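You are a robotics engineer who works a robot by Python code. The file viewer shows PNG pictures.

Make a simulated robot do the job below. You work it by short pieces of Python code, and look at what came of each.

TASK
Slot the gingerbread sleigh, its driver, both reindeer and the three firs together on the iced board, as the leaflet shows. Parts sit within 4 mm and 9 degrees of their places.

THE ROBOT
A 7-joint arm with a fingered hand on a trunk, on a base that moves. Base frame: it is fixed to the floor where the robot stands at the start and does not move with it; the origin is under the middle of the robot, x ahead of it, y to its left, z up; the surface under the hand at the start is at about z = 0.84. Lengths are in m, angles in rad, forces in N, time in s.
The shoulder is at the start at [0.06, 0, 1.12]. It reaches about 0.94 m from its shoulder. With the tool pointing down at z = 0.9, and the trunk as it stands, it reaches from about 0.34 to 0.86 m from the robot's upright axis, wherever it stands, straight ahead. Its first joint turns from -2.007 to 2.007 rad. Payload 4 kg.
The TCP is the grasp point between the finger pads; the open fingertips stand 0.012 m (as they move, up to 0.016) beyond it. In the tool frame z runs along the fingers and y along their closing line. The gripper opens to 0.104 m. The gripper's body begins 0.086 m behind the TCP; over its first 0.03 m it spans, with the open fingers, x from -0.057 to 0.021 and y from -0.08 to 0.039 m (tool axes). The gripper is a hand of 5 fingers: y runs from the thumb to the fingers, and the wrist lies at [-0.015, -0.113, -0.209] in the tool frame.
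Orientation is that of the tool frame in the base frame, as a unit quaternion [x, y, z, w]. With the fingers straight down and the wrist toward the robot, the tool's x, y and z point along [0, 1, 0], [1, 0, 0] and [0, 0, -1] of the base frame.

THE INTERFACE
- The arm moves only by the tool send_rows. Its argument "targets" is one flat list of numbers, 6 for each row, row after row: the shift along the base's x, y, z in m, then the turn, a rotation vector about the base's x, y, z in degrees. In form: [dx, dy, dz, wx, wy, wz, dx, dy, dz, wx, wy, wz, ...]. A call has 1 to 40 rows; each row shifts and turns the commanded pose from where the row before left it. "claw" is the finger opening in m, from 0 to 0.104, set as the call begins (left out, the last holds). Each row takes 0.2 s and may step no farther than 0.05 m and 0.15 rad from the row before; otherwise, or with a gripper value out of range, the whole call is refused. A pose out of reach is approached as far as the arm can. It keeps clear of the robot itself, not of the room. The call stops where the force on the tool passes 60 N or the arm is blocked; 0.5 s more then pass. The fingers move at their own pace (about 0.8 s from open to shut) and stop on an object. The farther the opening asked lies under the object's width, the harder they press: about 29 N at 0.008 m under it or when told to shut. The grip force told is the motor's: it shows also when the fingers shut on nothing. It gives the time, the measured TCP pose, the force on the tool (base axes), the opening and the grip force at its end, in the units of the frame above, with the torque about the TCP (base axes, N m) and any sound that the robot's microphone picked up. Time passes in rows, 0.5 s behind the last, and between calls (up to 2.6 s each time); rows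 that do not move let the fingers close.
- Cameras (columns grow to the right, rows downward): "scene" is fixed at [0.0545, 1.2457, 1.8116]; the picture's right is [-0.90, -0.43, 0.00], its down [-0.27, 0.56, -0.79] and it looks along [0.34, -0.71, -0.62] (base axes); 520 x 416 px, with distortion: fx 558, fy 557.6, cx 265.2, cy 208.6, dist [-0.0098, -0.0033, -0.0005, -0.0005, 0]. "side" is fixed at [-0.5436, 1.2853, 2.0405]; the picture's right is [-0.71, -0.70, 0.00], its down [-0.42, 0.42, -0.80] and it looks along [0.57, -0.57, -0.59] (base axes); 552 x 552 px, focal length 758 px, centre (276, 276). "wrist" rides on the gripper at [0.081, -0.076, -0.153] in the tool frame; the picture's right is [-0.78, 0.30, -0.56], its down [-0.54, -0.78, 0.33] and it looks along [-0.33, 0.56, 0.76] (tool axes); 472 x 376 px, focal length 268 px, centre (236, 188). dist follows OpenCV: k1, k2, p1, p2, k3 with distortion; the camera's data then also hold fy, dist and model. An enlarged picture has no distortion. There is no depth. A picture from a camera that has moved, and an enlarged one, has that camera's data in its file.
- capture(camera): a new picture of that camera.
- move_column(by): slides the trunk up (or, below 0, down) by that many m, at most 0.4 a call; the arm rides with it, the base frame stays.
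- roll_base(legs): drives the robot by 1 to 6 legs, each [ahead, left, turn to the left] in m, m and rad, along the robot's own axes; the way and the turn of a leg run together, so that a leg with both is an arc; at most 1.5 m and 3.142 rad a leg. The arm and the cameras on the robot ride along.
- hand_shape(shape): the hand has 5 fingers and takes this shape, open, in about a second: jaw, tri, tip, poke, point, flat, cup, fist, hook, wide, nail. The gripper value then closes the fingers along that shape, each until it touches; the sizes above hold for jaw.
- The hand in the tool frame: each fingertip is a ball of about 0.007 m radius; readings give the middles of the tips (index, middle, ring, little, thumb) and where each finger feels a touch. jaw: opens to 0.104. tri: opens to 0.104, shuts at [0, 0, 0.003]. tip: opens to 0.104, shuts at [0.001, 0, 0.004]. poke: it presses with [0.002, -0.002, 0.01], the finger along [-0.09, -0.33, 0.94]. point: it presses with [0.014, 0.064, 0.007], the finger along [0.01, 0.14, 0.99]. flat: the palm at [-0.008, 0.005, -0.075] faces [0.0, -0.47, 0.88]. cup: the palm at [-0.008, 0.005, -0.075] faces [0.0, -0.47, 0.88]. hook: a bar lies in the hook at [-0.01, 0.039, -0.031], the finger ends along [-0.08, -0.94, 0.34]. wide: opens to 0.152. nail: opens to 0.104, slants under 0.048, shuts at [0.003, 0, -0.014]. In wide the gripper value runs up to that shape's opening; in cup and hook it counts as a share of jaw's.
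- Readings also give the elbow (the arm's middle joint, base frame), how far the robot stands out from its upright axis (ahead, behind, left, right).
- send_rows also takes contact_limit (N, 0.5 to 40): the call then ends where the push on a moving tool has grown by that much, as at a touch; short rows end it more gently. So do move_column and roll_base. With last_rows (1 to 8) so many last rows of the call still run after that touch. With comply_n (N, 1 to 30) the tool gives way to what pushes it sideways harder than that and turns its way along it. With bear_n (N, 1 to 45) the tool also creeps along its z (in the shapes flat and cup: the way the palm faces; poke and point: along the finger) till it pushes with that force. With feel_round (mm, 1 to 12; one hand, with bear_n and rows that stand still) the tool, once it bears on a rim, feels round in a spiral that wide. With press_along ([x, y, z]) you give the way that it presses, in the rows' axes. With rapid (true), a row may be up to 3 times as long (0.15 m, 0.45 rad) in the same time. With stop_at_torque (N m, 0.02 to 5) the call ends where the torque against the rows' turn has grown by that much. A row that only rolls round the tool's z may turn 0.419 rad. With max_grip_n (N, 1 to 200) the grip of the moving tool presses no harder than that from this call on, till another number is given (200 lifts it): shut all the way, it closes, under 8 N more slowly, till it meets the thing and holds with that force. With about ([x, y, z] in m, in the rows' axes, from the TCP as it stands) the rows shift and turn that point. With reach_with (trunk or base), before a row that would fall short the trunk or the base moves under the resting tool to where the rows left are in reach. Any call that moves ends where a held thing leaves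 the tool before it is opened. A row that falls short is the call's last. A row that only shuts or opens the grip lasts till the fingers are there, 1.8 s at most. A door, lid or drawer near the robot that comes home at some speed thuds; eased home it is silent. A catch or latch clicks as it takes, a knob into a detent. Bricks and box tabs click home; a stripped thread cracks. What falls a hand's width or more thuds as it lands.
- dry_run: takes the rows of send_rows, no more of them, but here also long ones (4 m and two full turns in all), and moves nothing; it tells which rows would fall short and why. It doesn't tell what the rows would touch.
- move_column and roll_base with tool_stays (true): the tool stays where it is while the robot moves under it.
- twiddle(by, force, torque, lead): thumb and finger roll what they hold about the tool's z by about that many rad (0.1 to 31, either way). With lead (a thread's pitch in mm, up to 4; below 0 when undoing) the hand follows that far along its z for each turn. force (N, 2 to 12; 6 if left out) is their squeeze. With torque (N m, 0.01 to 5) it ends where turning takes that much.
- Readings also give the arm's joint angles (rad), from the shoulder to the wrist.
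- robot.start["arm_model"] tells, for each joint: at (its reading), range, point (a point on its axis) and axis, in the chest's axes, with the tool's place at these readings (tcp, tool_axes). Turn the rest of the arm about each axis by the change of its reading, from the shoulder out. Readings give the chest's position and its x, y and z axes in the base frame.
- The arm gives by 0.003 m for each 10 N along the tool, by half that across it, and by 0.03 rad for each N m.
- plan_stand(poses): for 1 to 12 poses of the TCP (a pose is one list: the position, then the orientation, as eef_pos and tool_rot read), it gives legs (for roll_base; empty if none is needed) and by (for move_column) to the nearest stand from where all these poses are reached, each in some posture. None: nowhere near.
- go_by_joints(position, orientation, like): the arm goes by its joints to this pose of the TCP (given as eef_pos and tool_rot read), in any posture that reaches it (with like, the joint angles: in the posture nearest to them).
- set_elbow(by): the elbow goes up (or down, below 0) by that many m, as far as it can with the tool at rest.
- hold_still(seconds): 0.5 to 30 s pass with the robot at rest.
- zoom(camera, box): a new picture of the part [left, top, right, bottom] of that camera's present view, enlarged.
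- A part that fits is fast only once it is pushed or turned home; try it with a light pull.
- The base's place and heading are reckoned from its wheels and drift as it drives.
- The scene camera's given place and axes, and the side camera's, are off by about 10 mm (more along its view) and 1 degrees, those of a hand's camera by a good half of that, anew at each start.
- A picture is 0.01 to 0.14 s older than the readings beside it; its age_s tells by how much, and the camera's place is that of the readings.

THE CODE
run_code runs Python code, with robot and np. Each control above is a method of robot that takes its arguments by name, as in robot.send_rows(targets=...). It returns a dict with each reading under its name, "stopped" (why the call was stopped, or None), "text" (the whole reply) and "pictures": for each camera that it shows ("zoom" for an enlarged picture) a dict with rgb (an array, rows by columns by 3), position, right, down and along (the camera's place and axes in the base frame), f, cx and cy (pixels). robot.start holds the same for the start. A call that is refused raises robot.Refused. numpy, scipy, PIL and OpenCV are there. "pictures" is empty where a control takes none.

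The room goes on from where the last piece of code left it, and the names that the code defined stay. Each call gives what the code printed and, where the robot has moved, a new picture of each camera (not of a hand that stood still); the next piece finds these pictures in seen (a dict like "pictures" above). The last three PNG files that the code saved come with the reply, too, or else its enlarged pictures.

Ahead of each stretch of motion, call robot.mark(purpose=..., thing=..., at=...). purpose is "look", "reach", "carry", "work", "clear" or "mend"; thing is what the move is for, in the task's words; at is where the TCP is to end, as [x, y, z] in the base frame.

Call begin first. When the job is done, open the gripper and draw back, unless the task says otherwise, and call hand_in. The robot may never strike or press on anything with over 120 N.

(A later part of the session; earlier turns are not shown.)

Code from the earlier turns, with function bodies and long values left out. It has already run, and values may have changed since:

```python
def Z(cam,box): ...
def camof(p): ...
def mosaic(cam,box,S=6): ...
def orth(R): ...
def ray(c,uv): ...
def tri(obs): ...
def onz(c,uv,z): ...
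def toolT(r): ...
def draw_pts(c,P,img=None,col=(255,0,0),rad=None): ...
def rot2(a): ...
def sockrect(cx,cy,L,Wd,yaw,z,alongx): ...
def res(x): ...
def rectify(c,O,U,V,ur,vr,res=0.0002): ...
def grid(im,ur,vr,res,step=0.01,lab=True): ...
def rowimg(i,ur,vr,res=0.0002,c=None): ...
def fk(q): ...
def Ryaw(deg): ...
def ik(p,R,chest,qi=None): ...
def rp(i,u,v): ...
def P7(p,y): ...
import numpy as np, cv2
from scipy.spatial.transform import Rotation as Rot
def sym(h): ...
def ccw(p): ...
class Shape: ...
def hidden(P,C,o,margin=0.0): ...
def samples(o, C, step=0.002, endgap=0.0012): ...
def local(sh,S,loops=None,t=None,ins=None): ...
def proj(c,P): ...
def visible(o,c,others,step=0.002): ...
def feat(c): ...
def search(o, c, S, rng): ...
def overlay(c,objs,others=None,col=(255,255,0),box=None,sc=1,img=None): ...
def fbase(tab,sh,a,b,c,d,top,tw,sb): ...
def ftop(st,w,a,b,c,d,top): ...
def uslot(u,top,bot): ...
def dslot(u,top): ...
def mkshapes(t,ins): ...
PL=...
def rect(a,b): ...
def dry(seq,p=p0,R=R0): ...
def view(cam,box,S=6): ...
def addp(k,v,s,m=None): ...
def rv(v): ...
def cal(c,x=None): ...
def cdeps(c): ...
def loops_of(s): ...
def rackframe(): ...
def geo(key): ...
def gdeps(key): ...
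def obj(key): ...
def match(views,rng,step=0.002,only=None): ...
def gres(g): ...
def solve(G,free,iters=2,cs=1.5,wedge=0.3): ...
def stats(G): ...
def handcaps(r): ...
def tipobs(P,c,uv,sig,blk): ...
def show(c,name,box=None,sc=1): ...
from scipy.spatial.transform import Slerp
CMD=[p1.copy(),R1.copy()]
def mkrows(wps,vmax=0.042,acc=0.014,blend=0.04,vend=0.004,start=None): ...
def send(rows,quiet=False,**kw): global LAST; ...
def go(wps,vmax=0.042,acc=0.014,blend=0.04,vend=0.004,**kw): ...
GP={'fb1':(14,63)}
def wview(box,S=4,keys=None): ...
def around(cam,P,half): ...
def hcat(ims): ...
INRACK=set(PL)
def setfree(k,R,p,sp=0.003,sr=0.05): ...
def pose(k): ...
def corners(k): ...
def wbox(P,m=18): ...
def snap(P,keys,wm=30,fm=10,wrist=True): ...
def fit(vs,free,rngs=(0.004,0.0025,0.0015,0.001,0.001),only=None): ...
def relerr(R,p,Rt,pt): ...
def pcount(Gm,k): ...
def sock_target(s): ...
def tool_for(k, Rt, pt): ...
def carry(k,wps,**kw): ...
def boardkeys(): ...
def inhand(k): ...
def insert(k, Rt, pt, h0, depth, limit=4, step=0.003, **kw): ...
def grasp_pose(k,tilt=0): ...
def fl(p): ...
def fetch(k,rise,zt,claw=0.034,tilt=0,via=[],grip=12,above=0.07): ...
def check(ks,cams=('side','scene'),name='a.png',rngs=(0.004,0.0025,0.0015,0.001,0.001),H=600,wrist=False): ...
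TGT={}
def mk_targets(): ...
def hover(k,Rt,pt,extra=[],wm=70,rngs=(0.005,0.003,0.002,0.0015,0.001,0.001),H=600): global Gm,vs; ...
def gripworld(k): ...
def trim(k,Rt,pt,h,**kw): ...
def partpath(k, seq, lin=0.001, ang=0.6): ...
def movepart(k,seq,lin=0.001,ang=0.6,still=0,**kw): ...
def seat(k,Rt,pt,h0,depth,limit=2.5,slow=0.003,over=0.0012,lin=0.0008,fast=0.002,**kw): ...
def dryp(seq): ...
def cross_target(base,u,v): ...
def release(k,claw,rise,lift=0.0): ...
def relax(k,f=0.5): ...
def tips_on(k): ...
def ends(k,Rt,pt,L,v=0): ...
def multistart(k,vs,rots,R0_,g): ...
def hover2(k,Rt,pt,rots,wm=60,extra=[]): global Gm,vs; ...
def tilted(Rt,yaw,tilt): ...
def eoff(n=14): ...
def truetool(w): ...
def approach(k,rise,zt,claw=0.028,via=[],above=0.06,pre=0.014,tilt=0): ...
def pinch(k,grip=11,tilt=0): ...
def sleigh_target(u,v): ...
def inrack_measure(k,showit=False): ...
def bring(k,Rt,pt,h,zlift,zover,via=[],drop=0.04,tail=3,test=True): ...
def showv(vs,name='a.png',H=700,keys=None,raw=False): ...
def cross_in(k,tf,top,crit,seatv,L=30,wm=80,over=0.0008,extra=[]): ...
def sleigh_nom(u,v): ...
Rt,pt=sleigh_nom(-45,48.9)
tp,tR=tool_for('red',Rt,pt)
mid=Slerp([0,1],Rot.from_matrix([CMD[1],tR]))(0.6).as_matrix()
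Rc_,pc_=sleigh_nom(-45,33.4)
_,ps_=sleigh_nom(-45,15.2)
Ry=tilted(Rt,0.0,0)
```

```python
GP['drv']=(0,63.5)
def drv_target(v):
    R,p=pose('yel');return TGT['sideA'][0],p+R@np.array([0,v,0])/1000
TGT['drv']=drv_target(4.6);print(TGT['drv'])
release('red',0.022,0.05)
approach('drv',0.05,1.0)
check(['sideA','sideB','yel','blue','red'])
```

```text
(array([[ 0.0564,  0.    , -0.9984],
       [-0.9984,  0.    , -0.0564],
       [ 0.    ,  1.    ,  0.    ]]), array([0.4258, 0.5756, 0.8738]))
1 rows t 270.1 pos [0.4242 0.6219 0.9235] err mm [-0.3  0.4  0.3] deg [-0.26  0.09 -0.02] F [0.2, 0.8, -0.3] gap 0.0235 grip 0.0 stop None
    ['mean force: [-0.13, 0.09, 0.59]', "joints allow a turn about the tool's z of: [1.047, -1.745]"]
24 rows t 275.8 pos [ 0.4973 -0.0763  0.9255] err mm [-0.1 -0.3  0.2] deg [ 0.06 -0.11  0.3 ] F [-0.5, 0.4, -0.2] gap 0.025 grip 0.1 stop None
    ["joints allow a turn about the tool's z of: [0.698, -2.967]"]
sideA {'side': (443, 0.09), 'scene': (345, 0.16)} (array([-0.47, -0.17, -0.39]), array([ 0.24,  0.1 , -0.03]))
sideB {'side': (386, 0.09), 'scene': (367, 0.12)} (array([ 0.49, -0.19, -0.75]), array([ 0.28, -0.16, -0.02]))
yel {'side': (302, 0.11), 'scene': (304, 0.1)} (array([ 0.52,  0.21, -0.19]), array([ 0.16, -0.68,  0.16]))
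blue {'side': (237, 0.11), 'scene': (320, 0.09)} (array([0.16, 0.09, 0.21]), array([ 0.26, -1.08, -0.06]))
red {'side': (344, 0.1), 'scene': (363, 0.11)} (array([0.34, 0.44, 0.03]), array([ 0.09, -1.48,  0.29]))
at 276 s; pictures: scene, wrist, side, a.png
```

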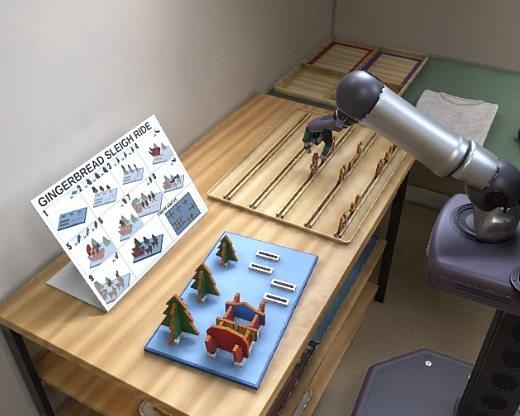

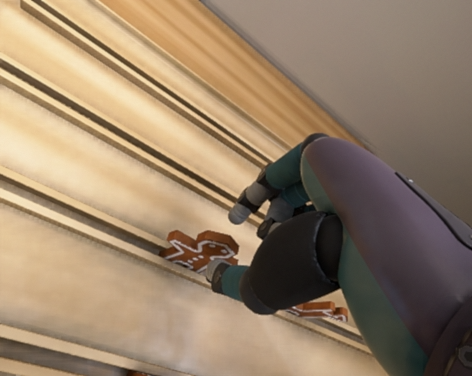

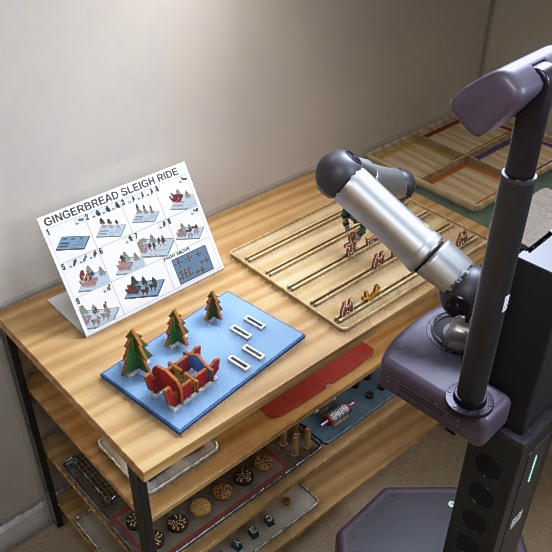

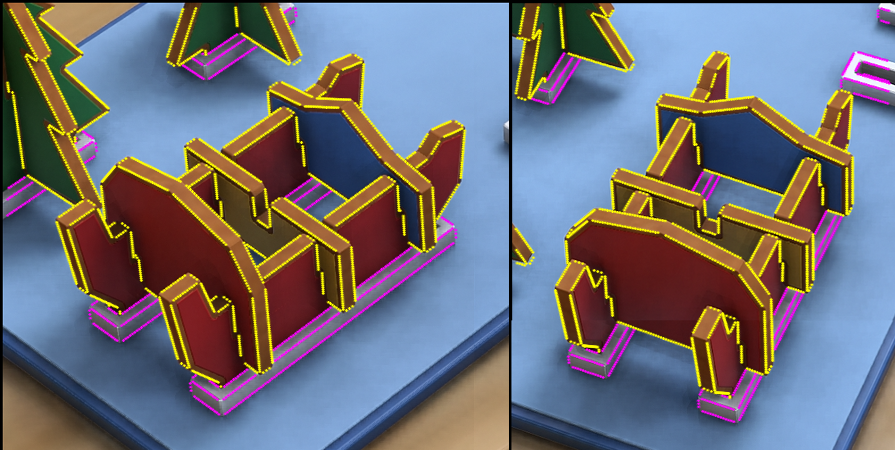

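```python
pinch('drv',11.5)
inrack_measure('drv',True);tips_on('drv')
```

```text
to go [  1.3   0.6 -14.4] by reading [  0.1  -0.4 -14.5] {'w84': (224, 0.1)}
3 rows t 276.9 pos [ 0.499  -0.0755  0.909 ] err mm [ 0.3 -0.1 -1.8] deg [ 0.14 -0.04  0.3 ] F [0.3, 0.1, -0.7] gap 0.025 grip 0.0 stop None
    ["joints allow a turn about the tool's z of: [0.698, -2.094]"]
1 rows t 278.5 pos [ 0.499  -0.0755  0.9088] err mm [ 0.3 -0.1 -2. ] deg [ 0.14 -0.04  0.3 ] F [0.0, -0.3, 0.7] gap 0.0013 grip 11.1 stop None
    ['mean force: [0.01, 0.0, -0.04]', 'touch: [[0.001, 0.0047, 0.0025], -, -, -, [0.0003, -0.0026, 0.0039]]', "joints allow a turn about the tool's z of: [0.698, -2.094]"]
at rack {'w85': (134, 0.1), 'side': (160, 0.14), 'scene': (161, 0.09)} (array([-0.16,  0.97,  0.09]), array([-3.57,  0.14, -0.03])) (array([-0.8, -8. , 65.4]), array([ 8.42, -0.09, -4.46]))
tips in part frame [[ 0.2 60.7 -7.9]
 [-1.2 59.5  8.4]] [0.0001, 0.0086, 0.0044] [0.0003, -0.0078, 0.0032] ['touch: [[0.001, 0.0047, 0.0025], -, -, -, [0.0003, -0.0026, 0.0039]]']
touch [[-1.  62.  -3.9]
 [-0.8 59.6  3.2]]
at 279 s; pictures: scene, wrist, side, b.png
```

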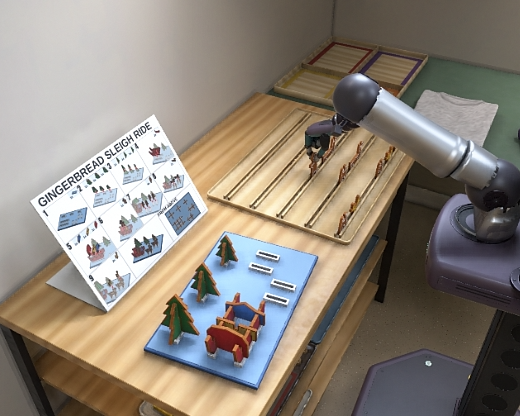

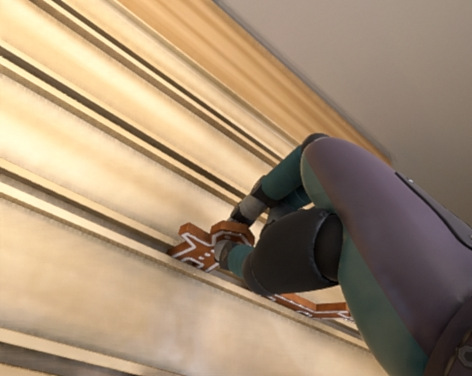

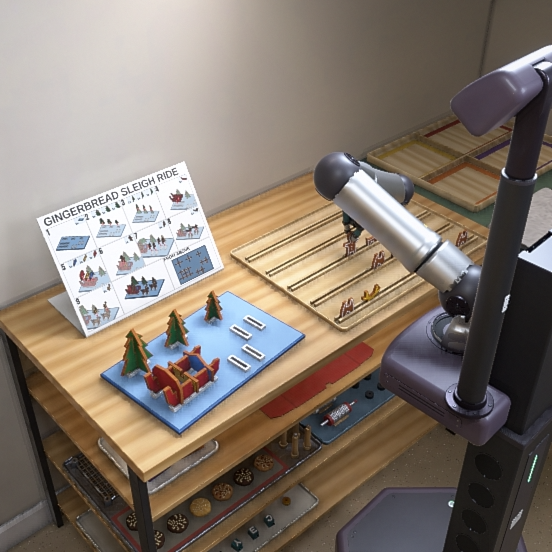

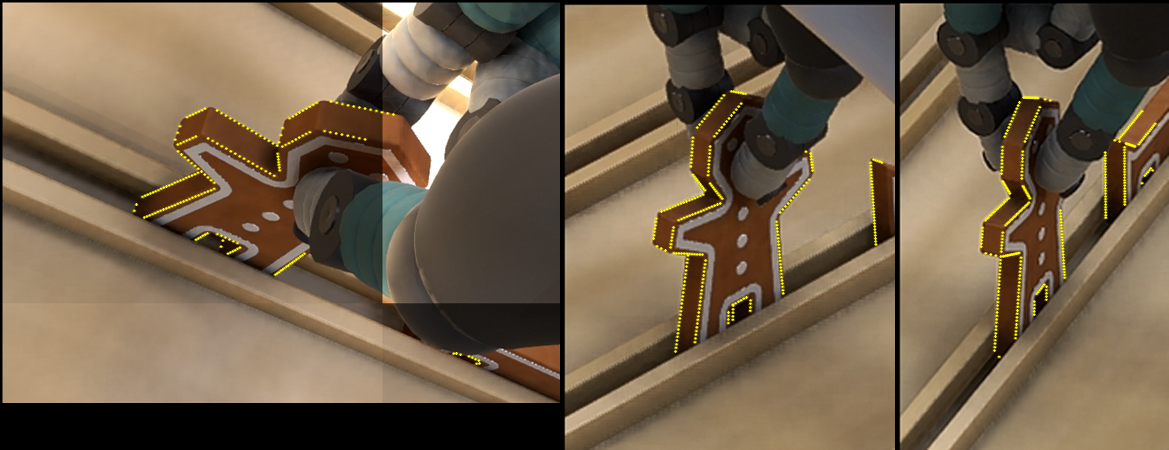

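```python
relax('drv',0.5)
Rt,pt=drv_target(33.2)
tp,tR=tool_for('drv',Rt,pt)
bring('drv',Rt,pt,0.004,0.11,0.055,via=[(np.array([0.43,0.25,1.026]),tR,0.2)],drop=0.03)
hover2('drv',Rt,pt,[(0,0,0),(0,5,0),(0,-5,0)],wm=70);ends('drv',Rt,pt,19)
```

```text
25 rows t 284.7 pos [0.425  0.5767 0.9694] err mm [ 0.5  0.3 -1.3] deg [0.24 0.06 0.36] F [-0.3, -0.3, -0.5] gap 0.001 grip 11.7 stop None
    ['touch: [[0.0004, 0.0042, 0.0041], -, -, -, [0.0006, -0.0033, 0.0041]]', "joints allow a turn about the tool's z of: [2.269, -3.665]"]
best (np.int64(439), (0, -5, 0)) {'w86': (149, 0.11), 'side': (180, 0.16), 'scene': (170, 0.11)}
ERR (array([-0.77,  3.12, -1.02]), array([ 0.55, -0.97, -0.15])) inhand (array([-0.3, -5.4, 65. ]), array([ 6.17,  0.09, -3.41]))
ends [[-19.77, 3.17, -1.34], [18.23, 3.07, -0.7]]
at 285 s; pictures: scene, wrist, side, a.png
```

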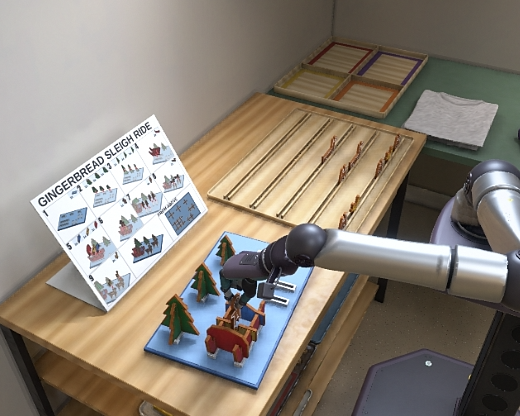

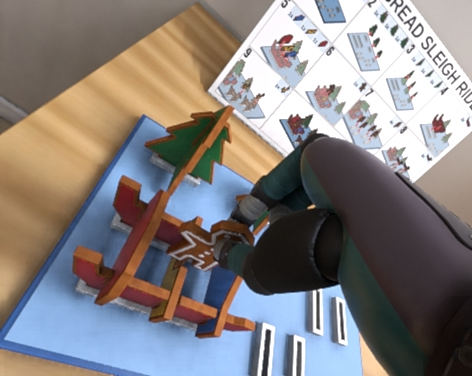

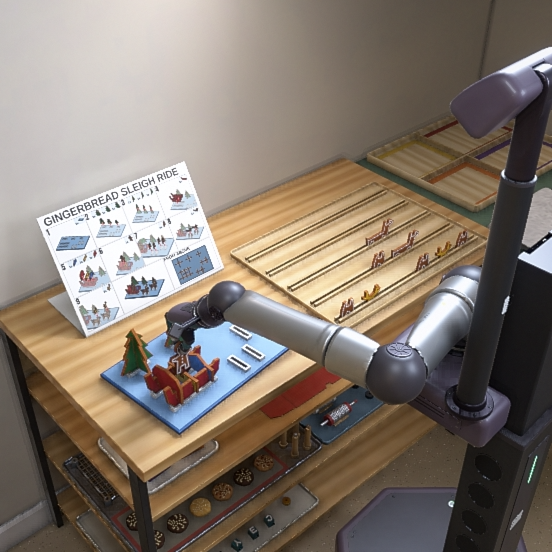

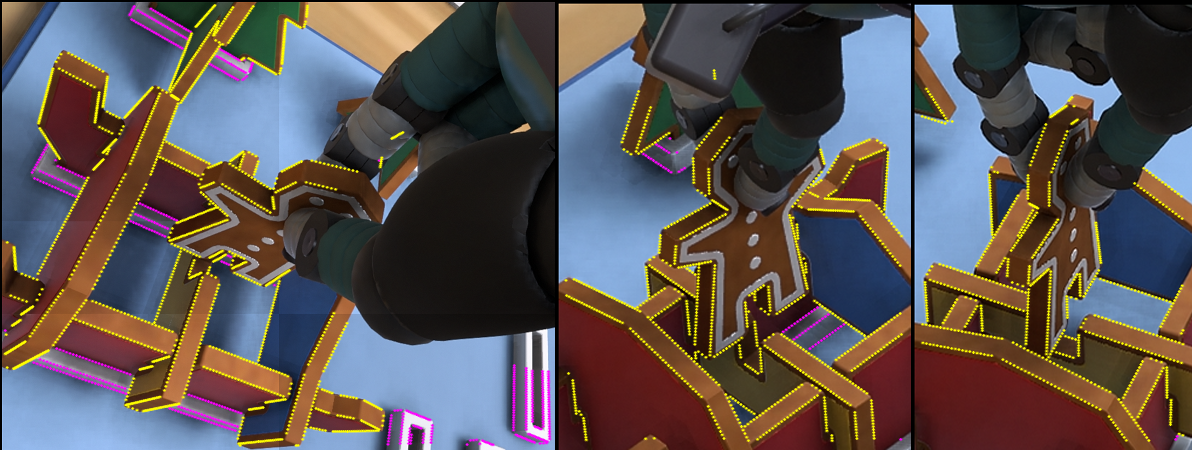

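```python
cross_in('drv',drv_target,33.2,18.8,4.6,L=19,wm=70)
```

```text
8 rows t 286.5 pos [0.4233 0.5748 0.9555] err mm [-0.9 -1.  -0.2] deg [-0.02 -0.07  0.18] F [0.9, -0.5, -0.7] gap 0.001 grip 11.8 stop None
    ['touch: [[0.0011, 0.0042, 0.0042], -, -, -, [0.0013, -0.0029, 0.004]]', "joints allow a turn about the tool's z of: [2.269, -3.665]"]
best (np.int64(447), (0, -3, 0)) {'w87': (152, 0.12), 'side': (168, 0.17), 'scene': (162, 0.1)}
ERR (array([ 0.62,  3.26, -0.36]), array([0.17, 0.21, 0.31])) inhand (array([-0.9, -4.9, 64.3]), array([ 5.99, -0.2 , -3.63]))
ends [[-18.38, 3.16, -0.29], [19.62, 3.37, -0.43]]
13 rows t 289.8 pos [0.4242 0.5765 0.9394] err mm [0.2 0.4 1.9] deg [ 0.13 -0.18 -0.24] F [-0.3, 0.3, 0.8] gap 0.0009 grip 11.4 stop stopped in row 13: the force on the tool changed by as much as was asked; the commanded pose now lies on the row's line, as far along as the tool got
    ['touch: [[0.0008, 0.0044, 0.0039], -, -, -, [0.0, -0.0038, 0.0036]]', "joints allow a turn about the tool's z of: [2.269, -3.491]", "stopped in row 13: the force on the tool changed by as much as was asked; the commanded pose now lies on the row's line, as far along as the tool got"]
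best (np.int64(344), (0, 0, 3)) {'w88': (133, 0.12), 'side': (132, 0.18), 'scene': (110, 0.08)}
ERR (array([0.04, 1.49, 0.24]), array([-0.02,  2.01, -0.31])) inhand (array([-1.5, -5.5, 63.9]), array([ 6.21,  0.1 , -5.86]))
at 290 s; pictures: scene, wrist, side, a.png
```

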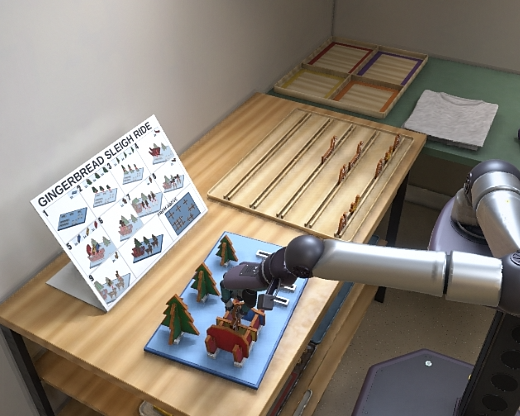

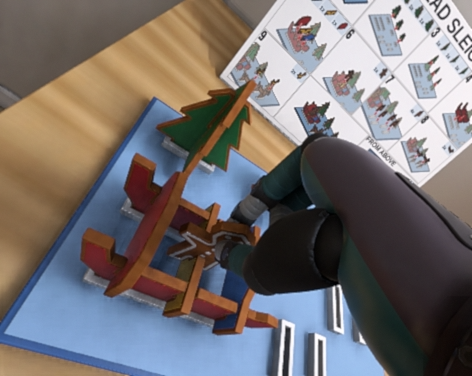

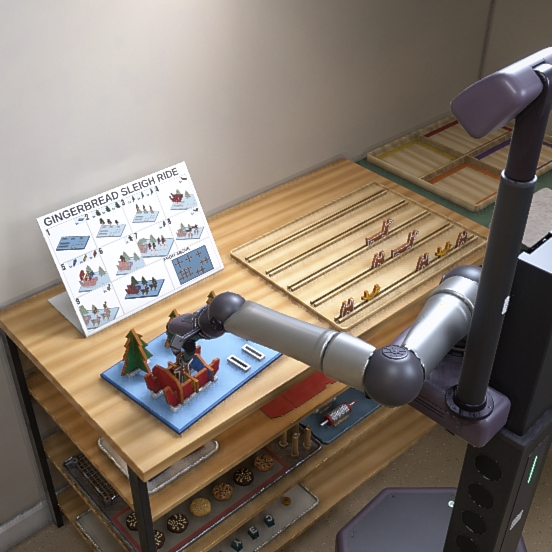

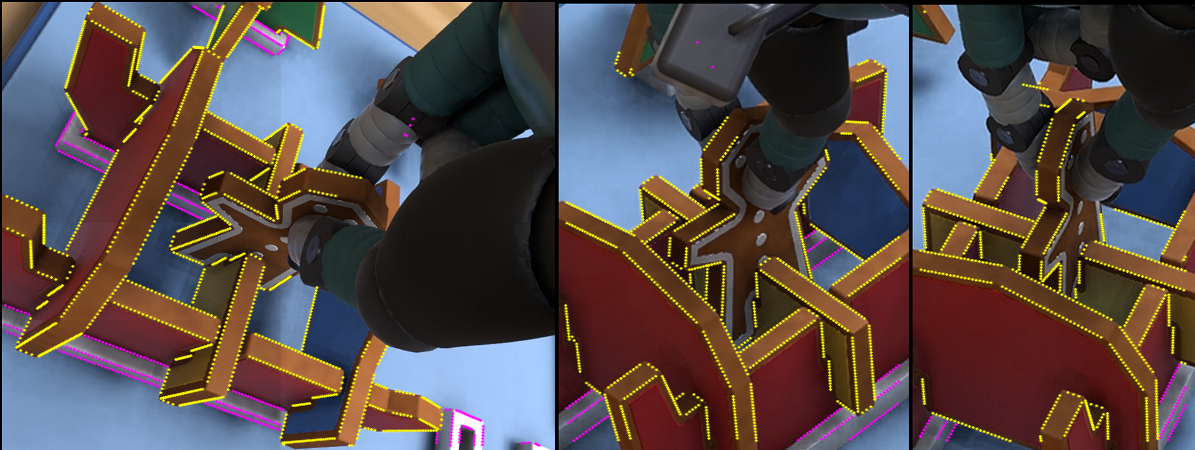

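```python
for k in ['legA','legB','bodyA','antA']:
    o=obj(('rack',k));print(k,PL[k][0],np.round(o['sh'].loops[0]*1000,1).tolist())
print([ (k,PL[k][0]) for k in INRACK])
for s in ['L1','L2','L3','L4']:
    o=obj(('sock',s));print(s,sock_target(s)[0][:,0],[np.round(l*1000,1).tolist() for l in o['sh'].loops])
for k in ['fb1','fb2','fb3']: print(k,pose(k)[1])
z=robot.zoom(camera='scene',box=[20,105,220,315])
```

```text
legA leg [[0.0, 17.7], [10.5, -0.0], [23.5, -0.0], [21.8, 26.2], [14.8, 51.3], [5.7, 51.4], [4.4, 50.1], [4.9, 37.1], [-4.9, 37.1], [-4.4, 50.1], [-5.7, 51.4], [-14.8, 51.3], [-21.8, 26.2], [-23.5, -0.0], [-10.5, -0.0]]
legB leg [[0.0, 17.7], [10.5, -0.0], [23.5, -0.0], [21.8, 26.2], [14.8, 51.3], [5.7, 51.4], [4.4, 50.1], [4.9, 37.1], [-4.9, 37.1], [-4.4, 50.1], [-5.7, 51.4], [-14.8, 51.3], [-21.8, 26.2], [-23.5, -0.0], [-10.5, -0.0]]
bodyA body [[-40.0, -0.0], [-29.2, 0.0], [-28.2, 1.2], [-28.2, 11.8], [-19.8, 11.8], [-19.8, 1.2], [-18.8, 0.0], [18.8, 0.0], [19.8, 1.2], [19.8, 11.6], [28.2, 11.6], [28.2, 1.2], [29.2, 0.0], [37.4, -0.0], [43.7, 18.8], [45.9, 38.7], [60.9, 41.3], [61.5, 49.5], [46.9, 60.0], [41.3, 58.9], [40.7, 58.0], [40.6, 48.9], [31.8, 48.9], [31.6, 58.0], [30.5, 59.1], [24.5, 59.4], [20.8, 28.9], [-36.0, 28.1], [-46.7, 35.7]]
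antA ant [[4.2, 9.5], [4.2, 1.2], [5.2, -0.0], [12.8, -0.0], [13.5, 15.7], [31.5, 23.8], [32.9, 32.9], [22.5, 29.3], [23.7, 45.2], [15.3, 45.2], [10.6, 27.4], [0.0, 23.4], [-10.6, 27.4], [-15.3, 45.2], [-23.7, 45.2], [-22.5, 29.3], [-32.9, 32.9], [-31.5, 23.8], [-13.5, 15.7], [-12.8, -0.0], [-5.2, -0.0], [-4.2, 1.2], [-4.2, 9.5]]
[('legD', 'leg'), ('bodyB', 'body'), ('antB', 'ant'), ('legC', 'leg'), ('antA', 'ant'), ('bodyA', 'body'), ('legB', 'leg'), ('legA', 'leg')]
L1 [0.9984 0.0564 0.    ] [[[-29.3, -8.8], [29.3, -8.8], [29.3, 8.8], [-29.3, 8.8]], [[-24.5, 4.1], [24.5, 4.1], [24.5, -4.1], [-24.5, -4.1]]]
L2 [0.9984 0.0564 0.    ] [[[-29.3, -8.8], [29.3, -8.8], [29.3, 8.8], [-29.3, 8.8]], [[-24.5, 4.1], [24.5, 4.1], [24.5, -4.1], [-24.5, -4.1]]]
L3 [0.9984 0.0564 0.    ] [[[-29.4, -8.8], [29.4, -8.8], [29.4, 8.8], [-29.4, 8.8]], [[-24.6, 4.1], [24.6, 4.1], [24.6, -4.1], [-24.6, -4.1]]]
L4 [0.9984 0.0564 0.    ] [[[-29.3, -8.8], [29.3, -8.8], [29.3, 8.8], [-29.3, 8.8]], [[-24.5, 4.1], [24.5, 4.1], [24.5, -4.1], [-24.5, -4.1]]]
fb1 [0.5438 0.6123 0.8535]
fb2 [0.5501 0.4925 0.8535]
fb3 [0.5566 0.3725 0.8534]
at 290 s; pictures: 1253_zoom.png
```

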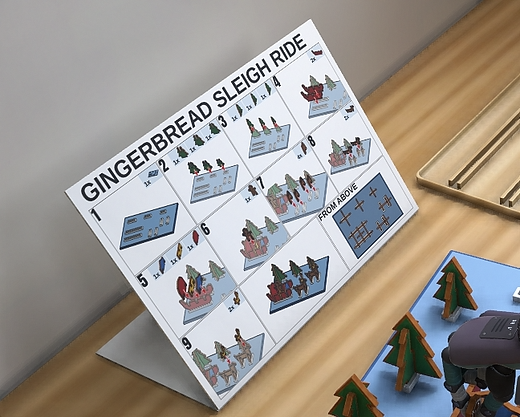

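```python
for k,s in zip(['legB','legA','legC','legD'],['L1','L2','L3','L4']):
    GP[k]=(0,30.5);R,p=sock_target(s);TGT[k]=(R,p-[0,0,0.009])
gp,gR=grasp_pose('legB');print(dryp([(CMD[0]+[0,0,0.05],CMD[1]),(gp+[0,0,0.1],gR),(gp,gR)]))
release('drv',0.022,0.05,lift=-0.0004)
approach('legB',0.045,0.99,claw=0.026)
check(['yel','drv'])
```

```text
every row is in reach
fingertips at the last pose, as now bent (base frame): [[0.348, 0.127, 0.875], [0.332, 0.119, 0.936], [0.327, 0.103, 0.943], [0.324, 0.091, 0.948], [0.332, 0.127, 0.874]]
1 rows t 291.3 pos [0.4239 0.5737 0.9395] err mm [-0.3 -2.8  0.5] deg [0.   0.16 0.  ] F [-0.4, 0.0, 0.0] gap 0.0222 grip 0.1 stop None
    ["joints allow a turn about the tool's z of: [2.269, -3.491]"]
18 rows t 297.5 pos [0.34   0.1291 0.8914] err mm [-0.2 -1.4 -0.1] deg [0.01 0.46 0.46] F [-0.6, -0.1, 0.0] gap 0.0257 grip 0.1 stop None
    ["joints allow a turn about the tool's z of: [4.189, -5.934]"]
yel {'side': (229, 0.11), 'scene': (262, 0.1)} (array([ 0.6 ,  0.05, -0.18]), array([ 0.2 , -0.58,  0.17]))
drv {'side': (178, 0.16), 'scene': (153, 0.09)} (array([0.12, 1.56, 0.15]), array([0.33, 0.26, 0.03]))
at 298 s; pictures: scene, wrist, side, a.png
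```

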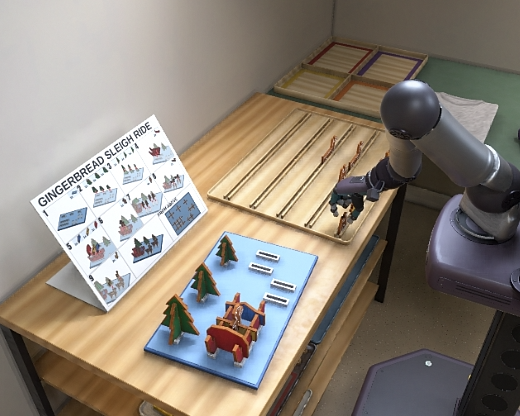

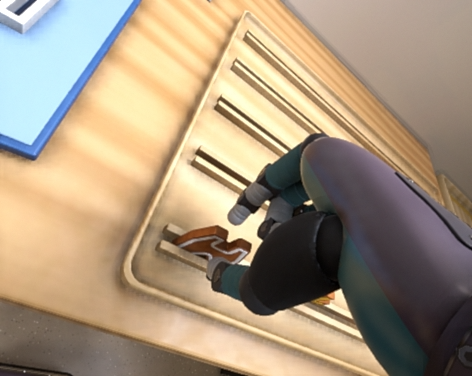

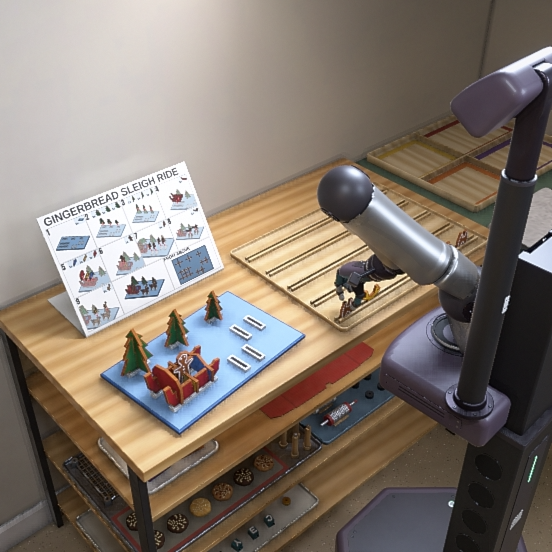

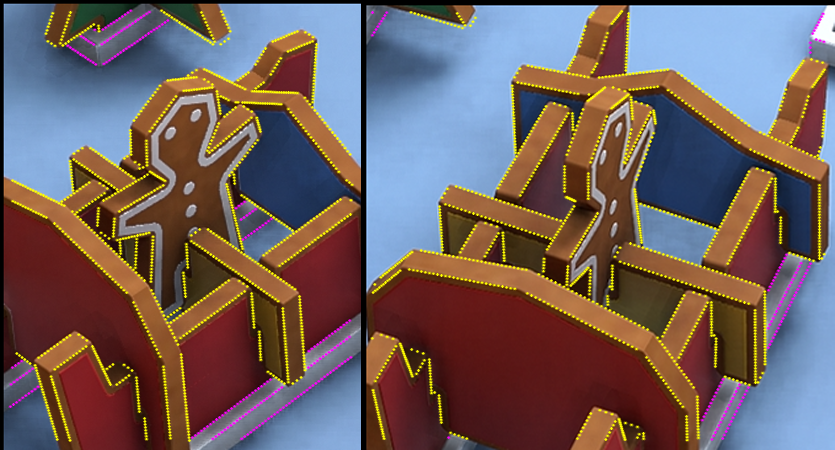

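```python
pinch('legB',11.5)
inrack_measure('legB',True);tips_on('legB')
```

```text
to go [  1.2  -0.9 -13.4] by reading [ -0.1  -1.4 -13.4] {'w89': (126, 0.12)}
3 rows t 298.5 pos [0.3404 0.1283 0.8787] err mm [-0.9 -1.3  0.6] deg [0.01 0.46 0.46] F [-0.1, 0.2, -0.4] gap 0.0257 grip 0.1 stop None
    ["joints allow a turn about the tool's z of: [4.189, -5.934]"]
1 rows t 300.4 pos [0.3399 0.1283 0.8787] err mm [-1.4 -1.3  0.6] deg [0.01 0.46 0.46] F [0.1, 0.5, -0.6] gap 0.0025 grip 11.6 stop None
    ['mean force: [-0.34, 0.13, 0.15]', 'touch: [[0.0017, 0.0025, 0.004], -, -, -, [0.0004, -0.0042, 0.0022]]', "joints allow a turn about the tool's z of: [4.189, -5.934]"]
at rack {'w90': (82, 0.13), 'side': (95, 0.12), 'scene': (109, 0.08)} (array([-1.01,  1.6 ,  0.4 ]), array([-5.95, -0.23, -0.82])) (array([-0.4, -5.7, 32.1]), array([10.97,  0.59, -4.03]))
tips in part frame [[-0.4 30.5 -7. ]
 [ 0.5 29.1 10.4]] [0.0018, 0.0082, 0.0041] [-0.0002, -0.0091, 0.0023] ['touch: [[0.0017, 0.0025, 0.004], -, -, -, [0.0004, -0.0042, 0.0022]]']
touch [[-0.6 29.5 -1.4]
 [ 0.2 30.1  5.6]]
at 300 s; pictures: scene, wrist, side, b.png
```

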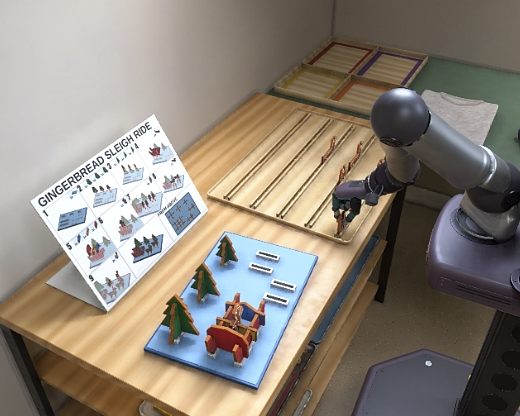

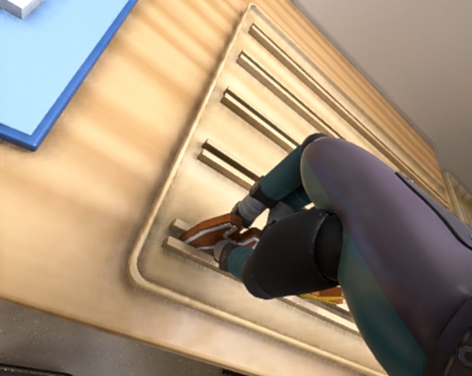

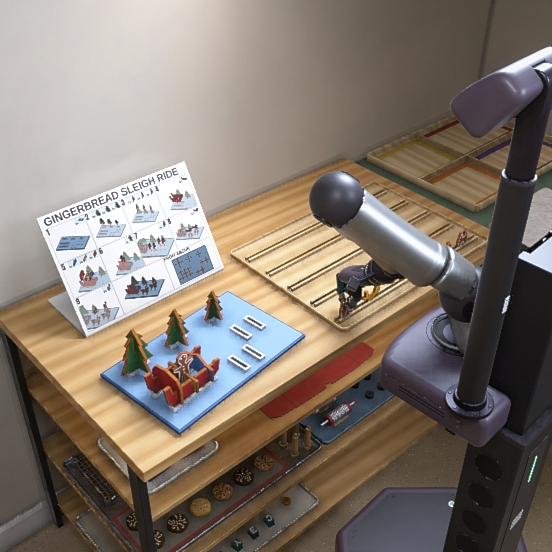

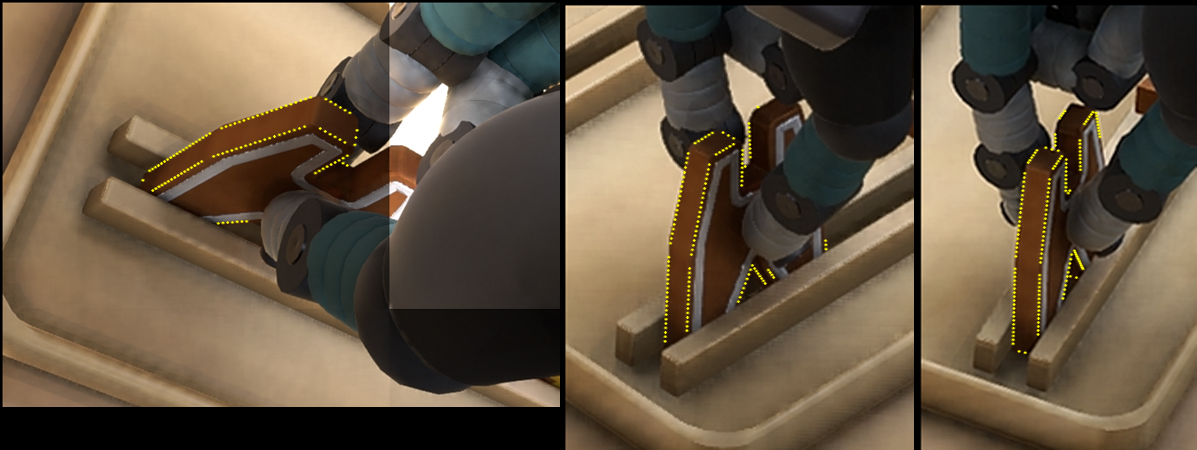

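```python
relax('legB',0.6)
Rt,pt=sock_target('L1')
bring('legB',Rt,pt,0.004,0.065,0.04,drop=0.025)
hover2('legB',Rt,pt,[(0,0,0),(0,5,0),(0,-5,0),(4,0,0),(-4,0,0)],wm=50);ends('legB',Rt,pt,20)
```

```text
22 rows t 305.3 pos [0.3938 0.4418 0.899 ] err mm [-0.5 -0.6 -0.1] deg [-0.09  0.16  0.26] F [-0.2, -0.4, -0.3] gap 0.0025 grip 11.6 stop None
    ['touch: [[0.0026, 0.0034, 0.0036], -, -, -, [0.0015, -0.0037, 0.0034]]', "joints allow a turn about the tool's z of: [4.712, -4.887]"]
best (np.int64(287), (0, 0, 0)) {'w91': (93, 0.13), 'side': (113, 0.17), 'scene': (119, 0.19)}
ERR (array([-1.26,  4.56,  0.82]), array([ 1.65,  2.8 , -1.41])) inhand (array([ 3.1, -5.1, 31.8]), array([ 5.8 ,  2.38, -6.86]))
ends [[-21.23, 5.04, 1.8], [18.71, 4.09, -0.16]]
at 305 s; pictures: scene, wrist, side, a.png
```

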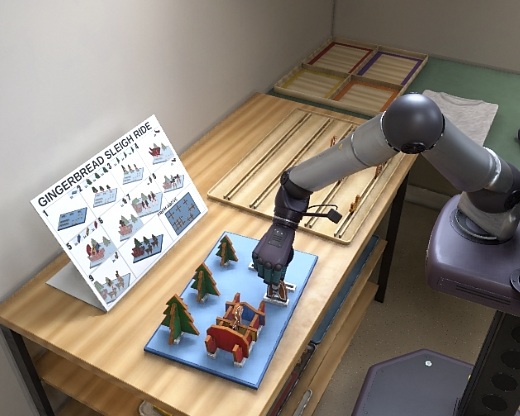

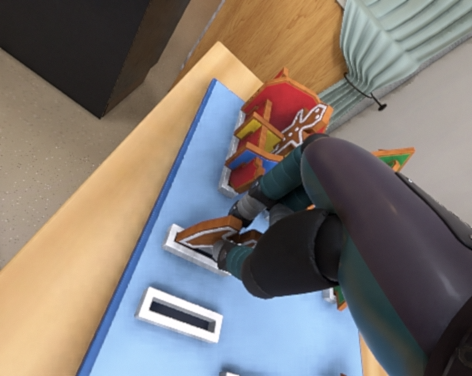

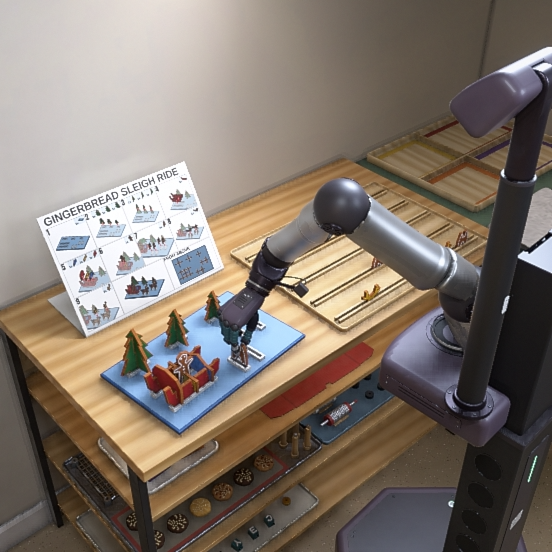

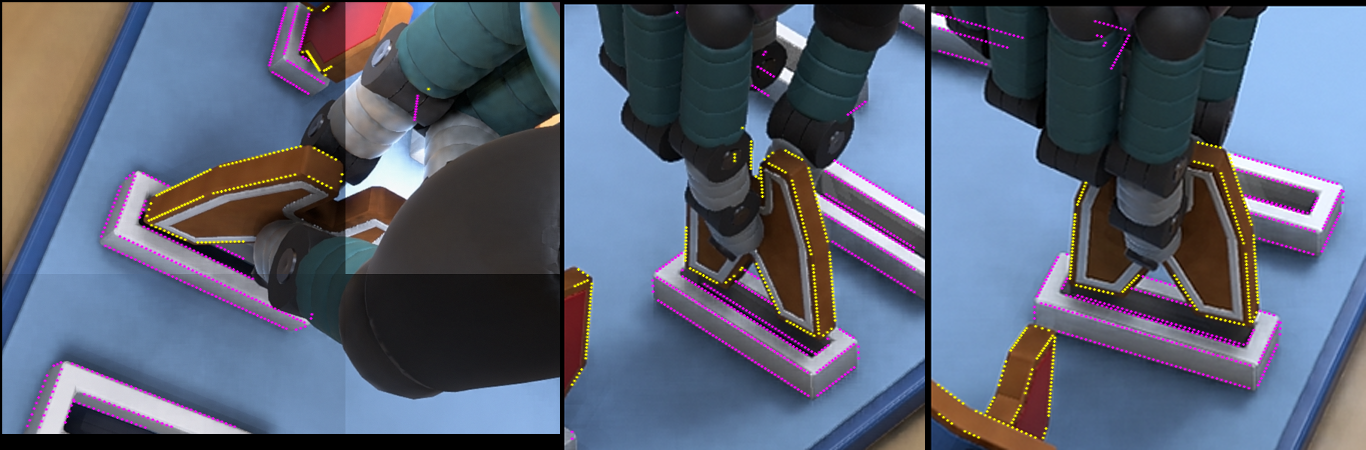

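```python
def sp(s,u=0,h=0,n=-0.15,yaw=0,tilt=0):
    R,p=sock_target(s);return tilted(R,yaw,tilt),p+R@np.array([u,h,n])/1000
def feet(k,s,wm=50,rots=[(0,0,0)]):
    Rt,pt=sock_target(s);hover2(k,Rt,pt,rots,wm=wm);R,p=pose(k)
    F=np.round((np.array([[-23.5,0,0],[-10.5,0,0],[10.5,0,0],[23.5,0,0]])/1000@R.T+p-pt)@Rt*1000,2);print('feet',F.tolist());return F
r=movepart('legB',[(*sp('L1',0.3,2.9,tilt=3),0.0007)],ang=1.2,still=1,contact_limit=2.5)
F=feet('legB','L1',rots=[(0,0,0),(0,2,0),(0,-2,0)])
```

```text
6 rows t 306.8 pos [0.3923 0.4425 0.8972] err mm [-1.  -1.6 -0.3] deg [-0.29  0.02  0.37] F [-0.6, -0.1, -0.6] gap 0.0025 grip 11.8 stop None
    ['touch: [[0.002, 0.0029, 0.0045], -, -, -, [0.0021, -0.0035, 0.0035]]', "joints allow a turn about the tool's z of: [4.712, -5.061]"]
best (np.int64(271), (0, 0, 0)) {'w92': (93, 0.14), 'side': (107, 0.18), 'scene': (110, 0.2)}
ERR (array([0.11, 3.29, 0.43]), array([-0.15,  0.06,  2.89])) inhand (array([ 3.2, -5.7, 31.3]), array([ 5.94,  2.48, -6.92]))
feet [[-23.36, 2.1, 0.45], [-10.38, 2.76, 0.44], [10.6, 3.82, 0.42], [23.58, 4.48, 0.4]]
at 307 s; pictures: scene, wrist, side, a.png
```

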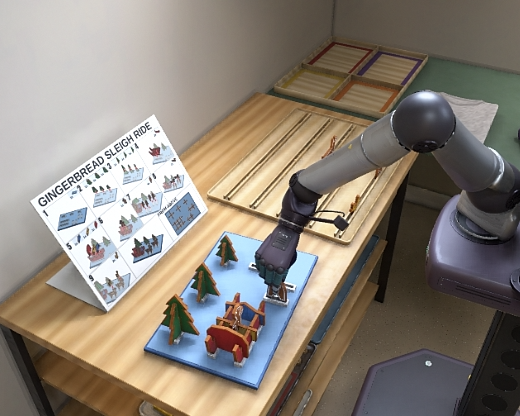

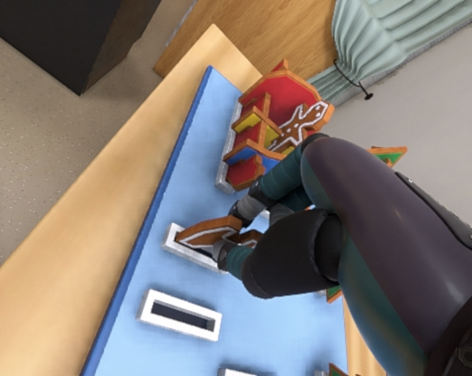

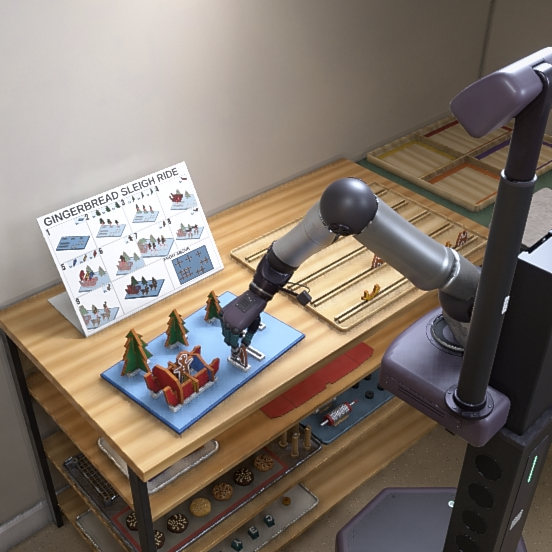

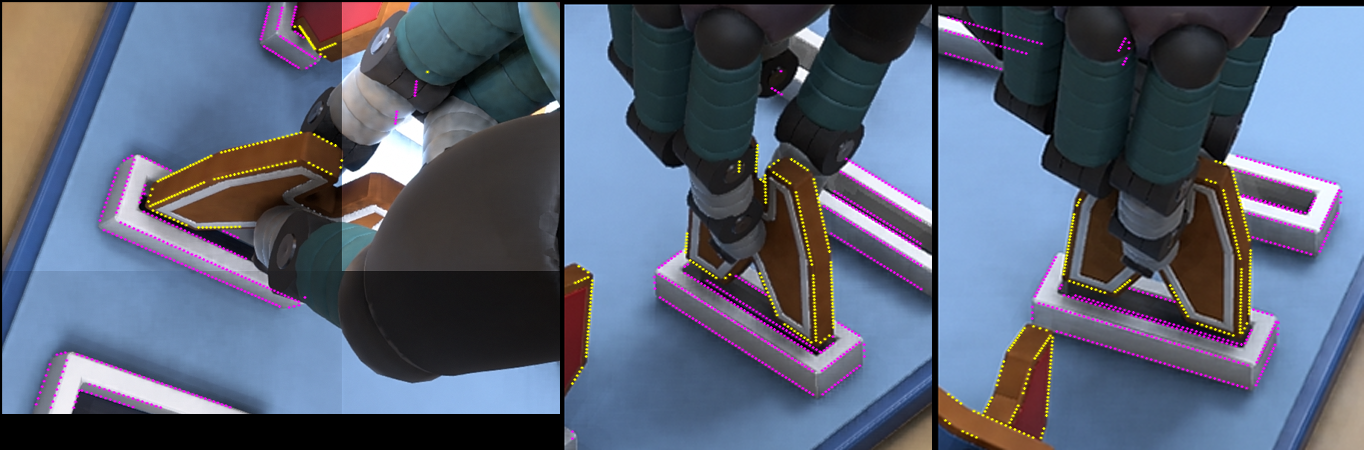

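```python
r=movepart('legB',[(*sp('L1',0.2,2.8,tilt=2.9),0.0004),(*sp('L1',0.2,-0.7,tilt=2.5),0.0007)],ang=1.2,still=1,contact_limit=2.5)
F=feet('legB','L1',rots=[(0,0,0),(0,0,3),(0,0,-3)])
```

```text
8 rows t 308.6 pos [0.3943 0.4432 0.8951] err mm [ 0.7 -1.4  1.6] deg [-0.41 -0.38  0.43] F [-0.3, -0.1, -0.2] gap 0.0025 grip 11.1 stop None
    ['touch: [[0.0027, 0.0026, 0.004], -, -, -, [0.0024, -0.0038, 0.0026]]', "joints allow a turn about the tool's z of: [4.538, -5.061]"]
best (np.int64(276), (0, 0, 0)) {'w93': (95, 0.17), 'side': (110, 0.19), 'scene': (119, 0.25)}
ERR (array([ 1.91, -0.53, -0.17]), array([-0.28, -0.08,  4.9 ])) inhand (array([ 1.5, -5.4, 31.3]), array([ 6.08,  0.06, -6.98]))
feet [[-21.5, -2.54, -0.2], [-8.55, -1.43, -0.18], [12.37, 0.36, -0.16], [25.33, 1.47, -0.14]]
at 309 s; pictures: scene, wrist, side, a.png
```

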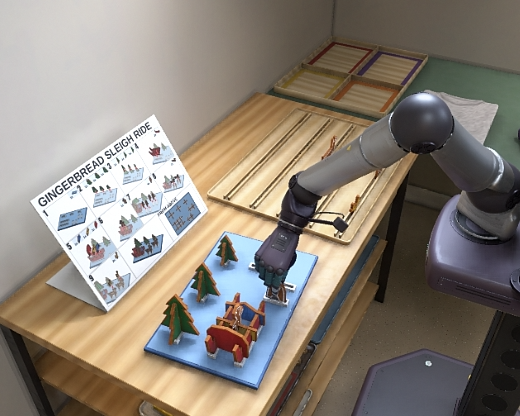

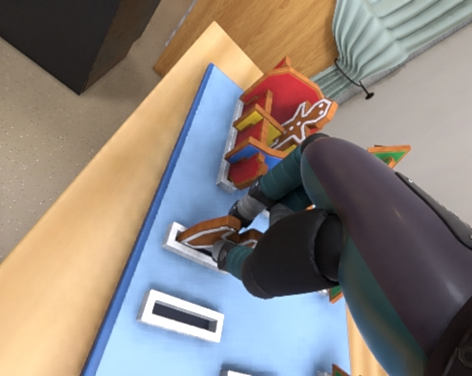

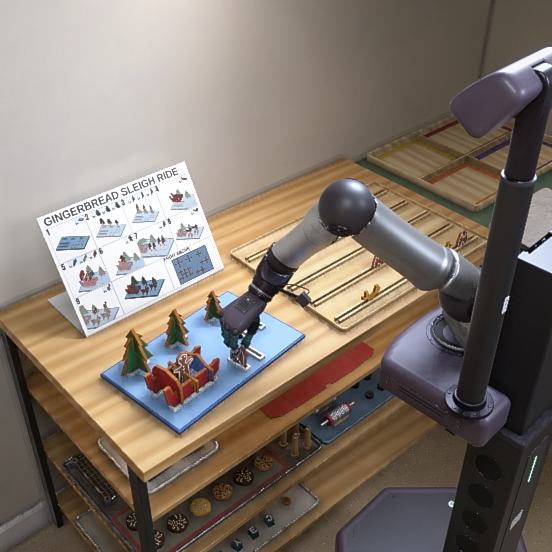

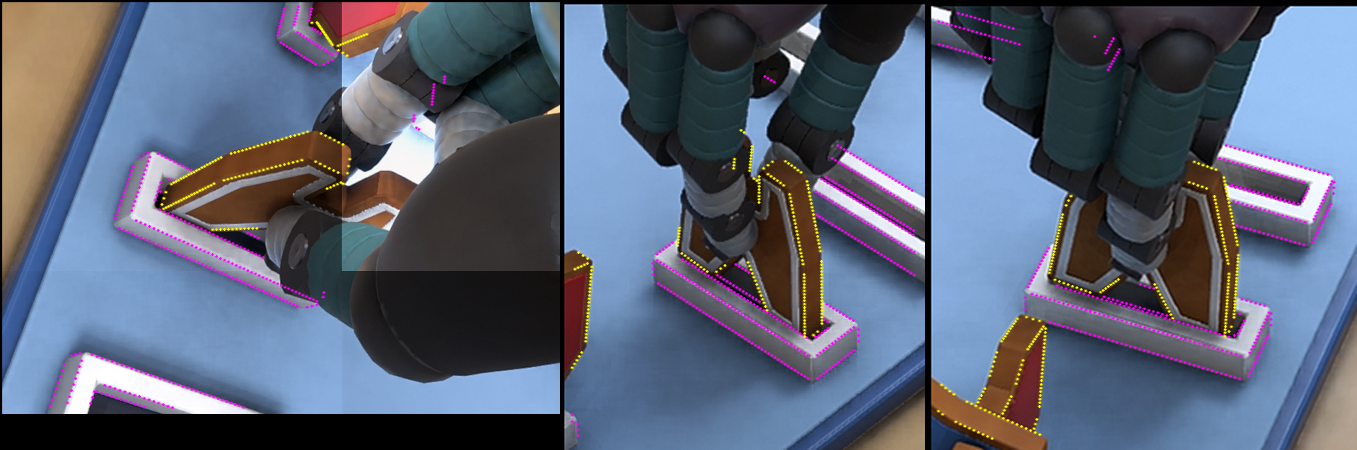

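```python
def unroll(k,deg):
    R,p=pose(k);g=gripworld(k);D=rv(R[:,2]*np.radians(deg));setfree(k,D@R,g+D@(p-g))
unroll('legB',-1.8)
r=movepart('legB',[(*sp('L1',-0.5,0.3,tilt=3),0.0006),(*sp('L1',-0.5,-2.6,tilt=1.8),0.0008)],ang=1.2,still=1,contact_limit=2.5)
F=feet('legB','L1',rots=[(0,0,0),(0,0,3),(0,0,6)])
```

```text
8 rows t 311.0 pos [0.3926 0.4436 0.8939] err mm [-0.3 -0.8  2.4] deg [-0.35 -0.32  0.43] F [0.3, 0.0, 0.0] gap 0.0025 grip 11.7 stop stopped in row 8: the force on the tool changed by as much as was asked; the commanded pose now lies on the row's line, as far along as the tool got
    ['touch: [[0.0021, 0.0038, 0.0036], -, -, -, [0.0022, -0.0038, 0.0026]]', "joints allow a turn about the tool's z of: [4.538, -5.061]", "stopped in row 8: the force on the tool changed by as much as was asked; the commanded pose now lies on the row's line, as far along as the tool got"]
best (np.int64(267), (0, 0, 0)) {'w94': (89, 0.17), 'side': (110, 0.17), 'scene': (115, 0.22)}
ERR (array([ 1.52, -1.03, -0.05]), array([-1.04, -0.73,  6.5 ])) inhand (array([ 0.4, -4.5, 32.3]), array([ 6.66, -2.63, -5.96]))
feet [[-21.83, -3.69, -0.33], [-8.92, -2.22, -0.18], [11.95, 0.16, 0.07], [24.86, 1.63, 0.22]]
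at 311 s; pictures: scene, wrist, side, a.png
```

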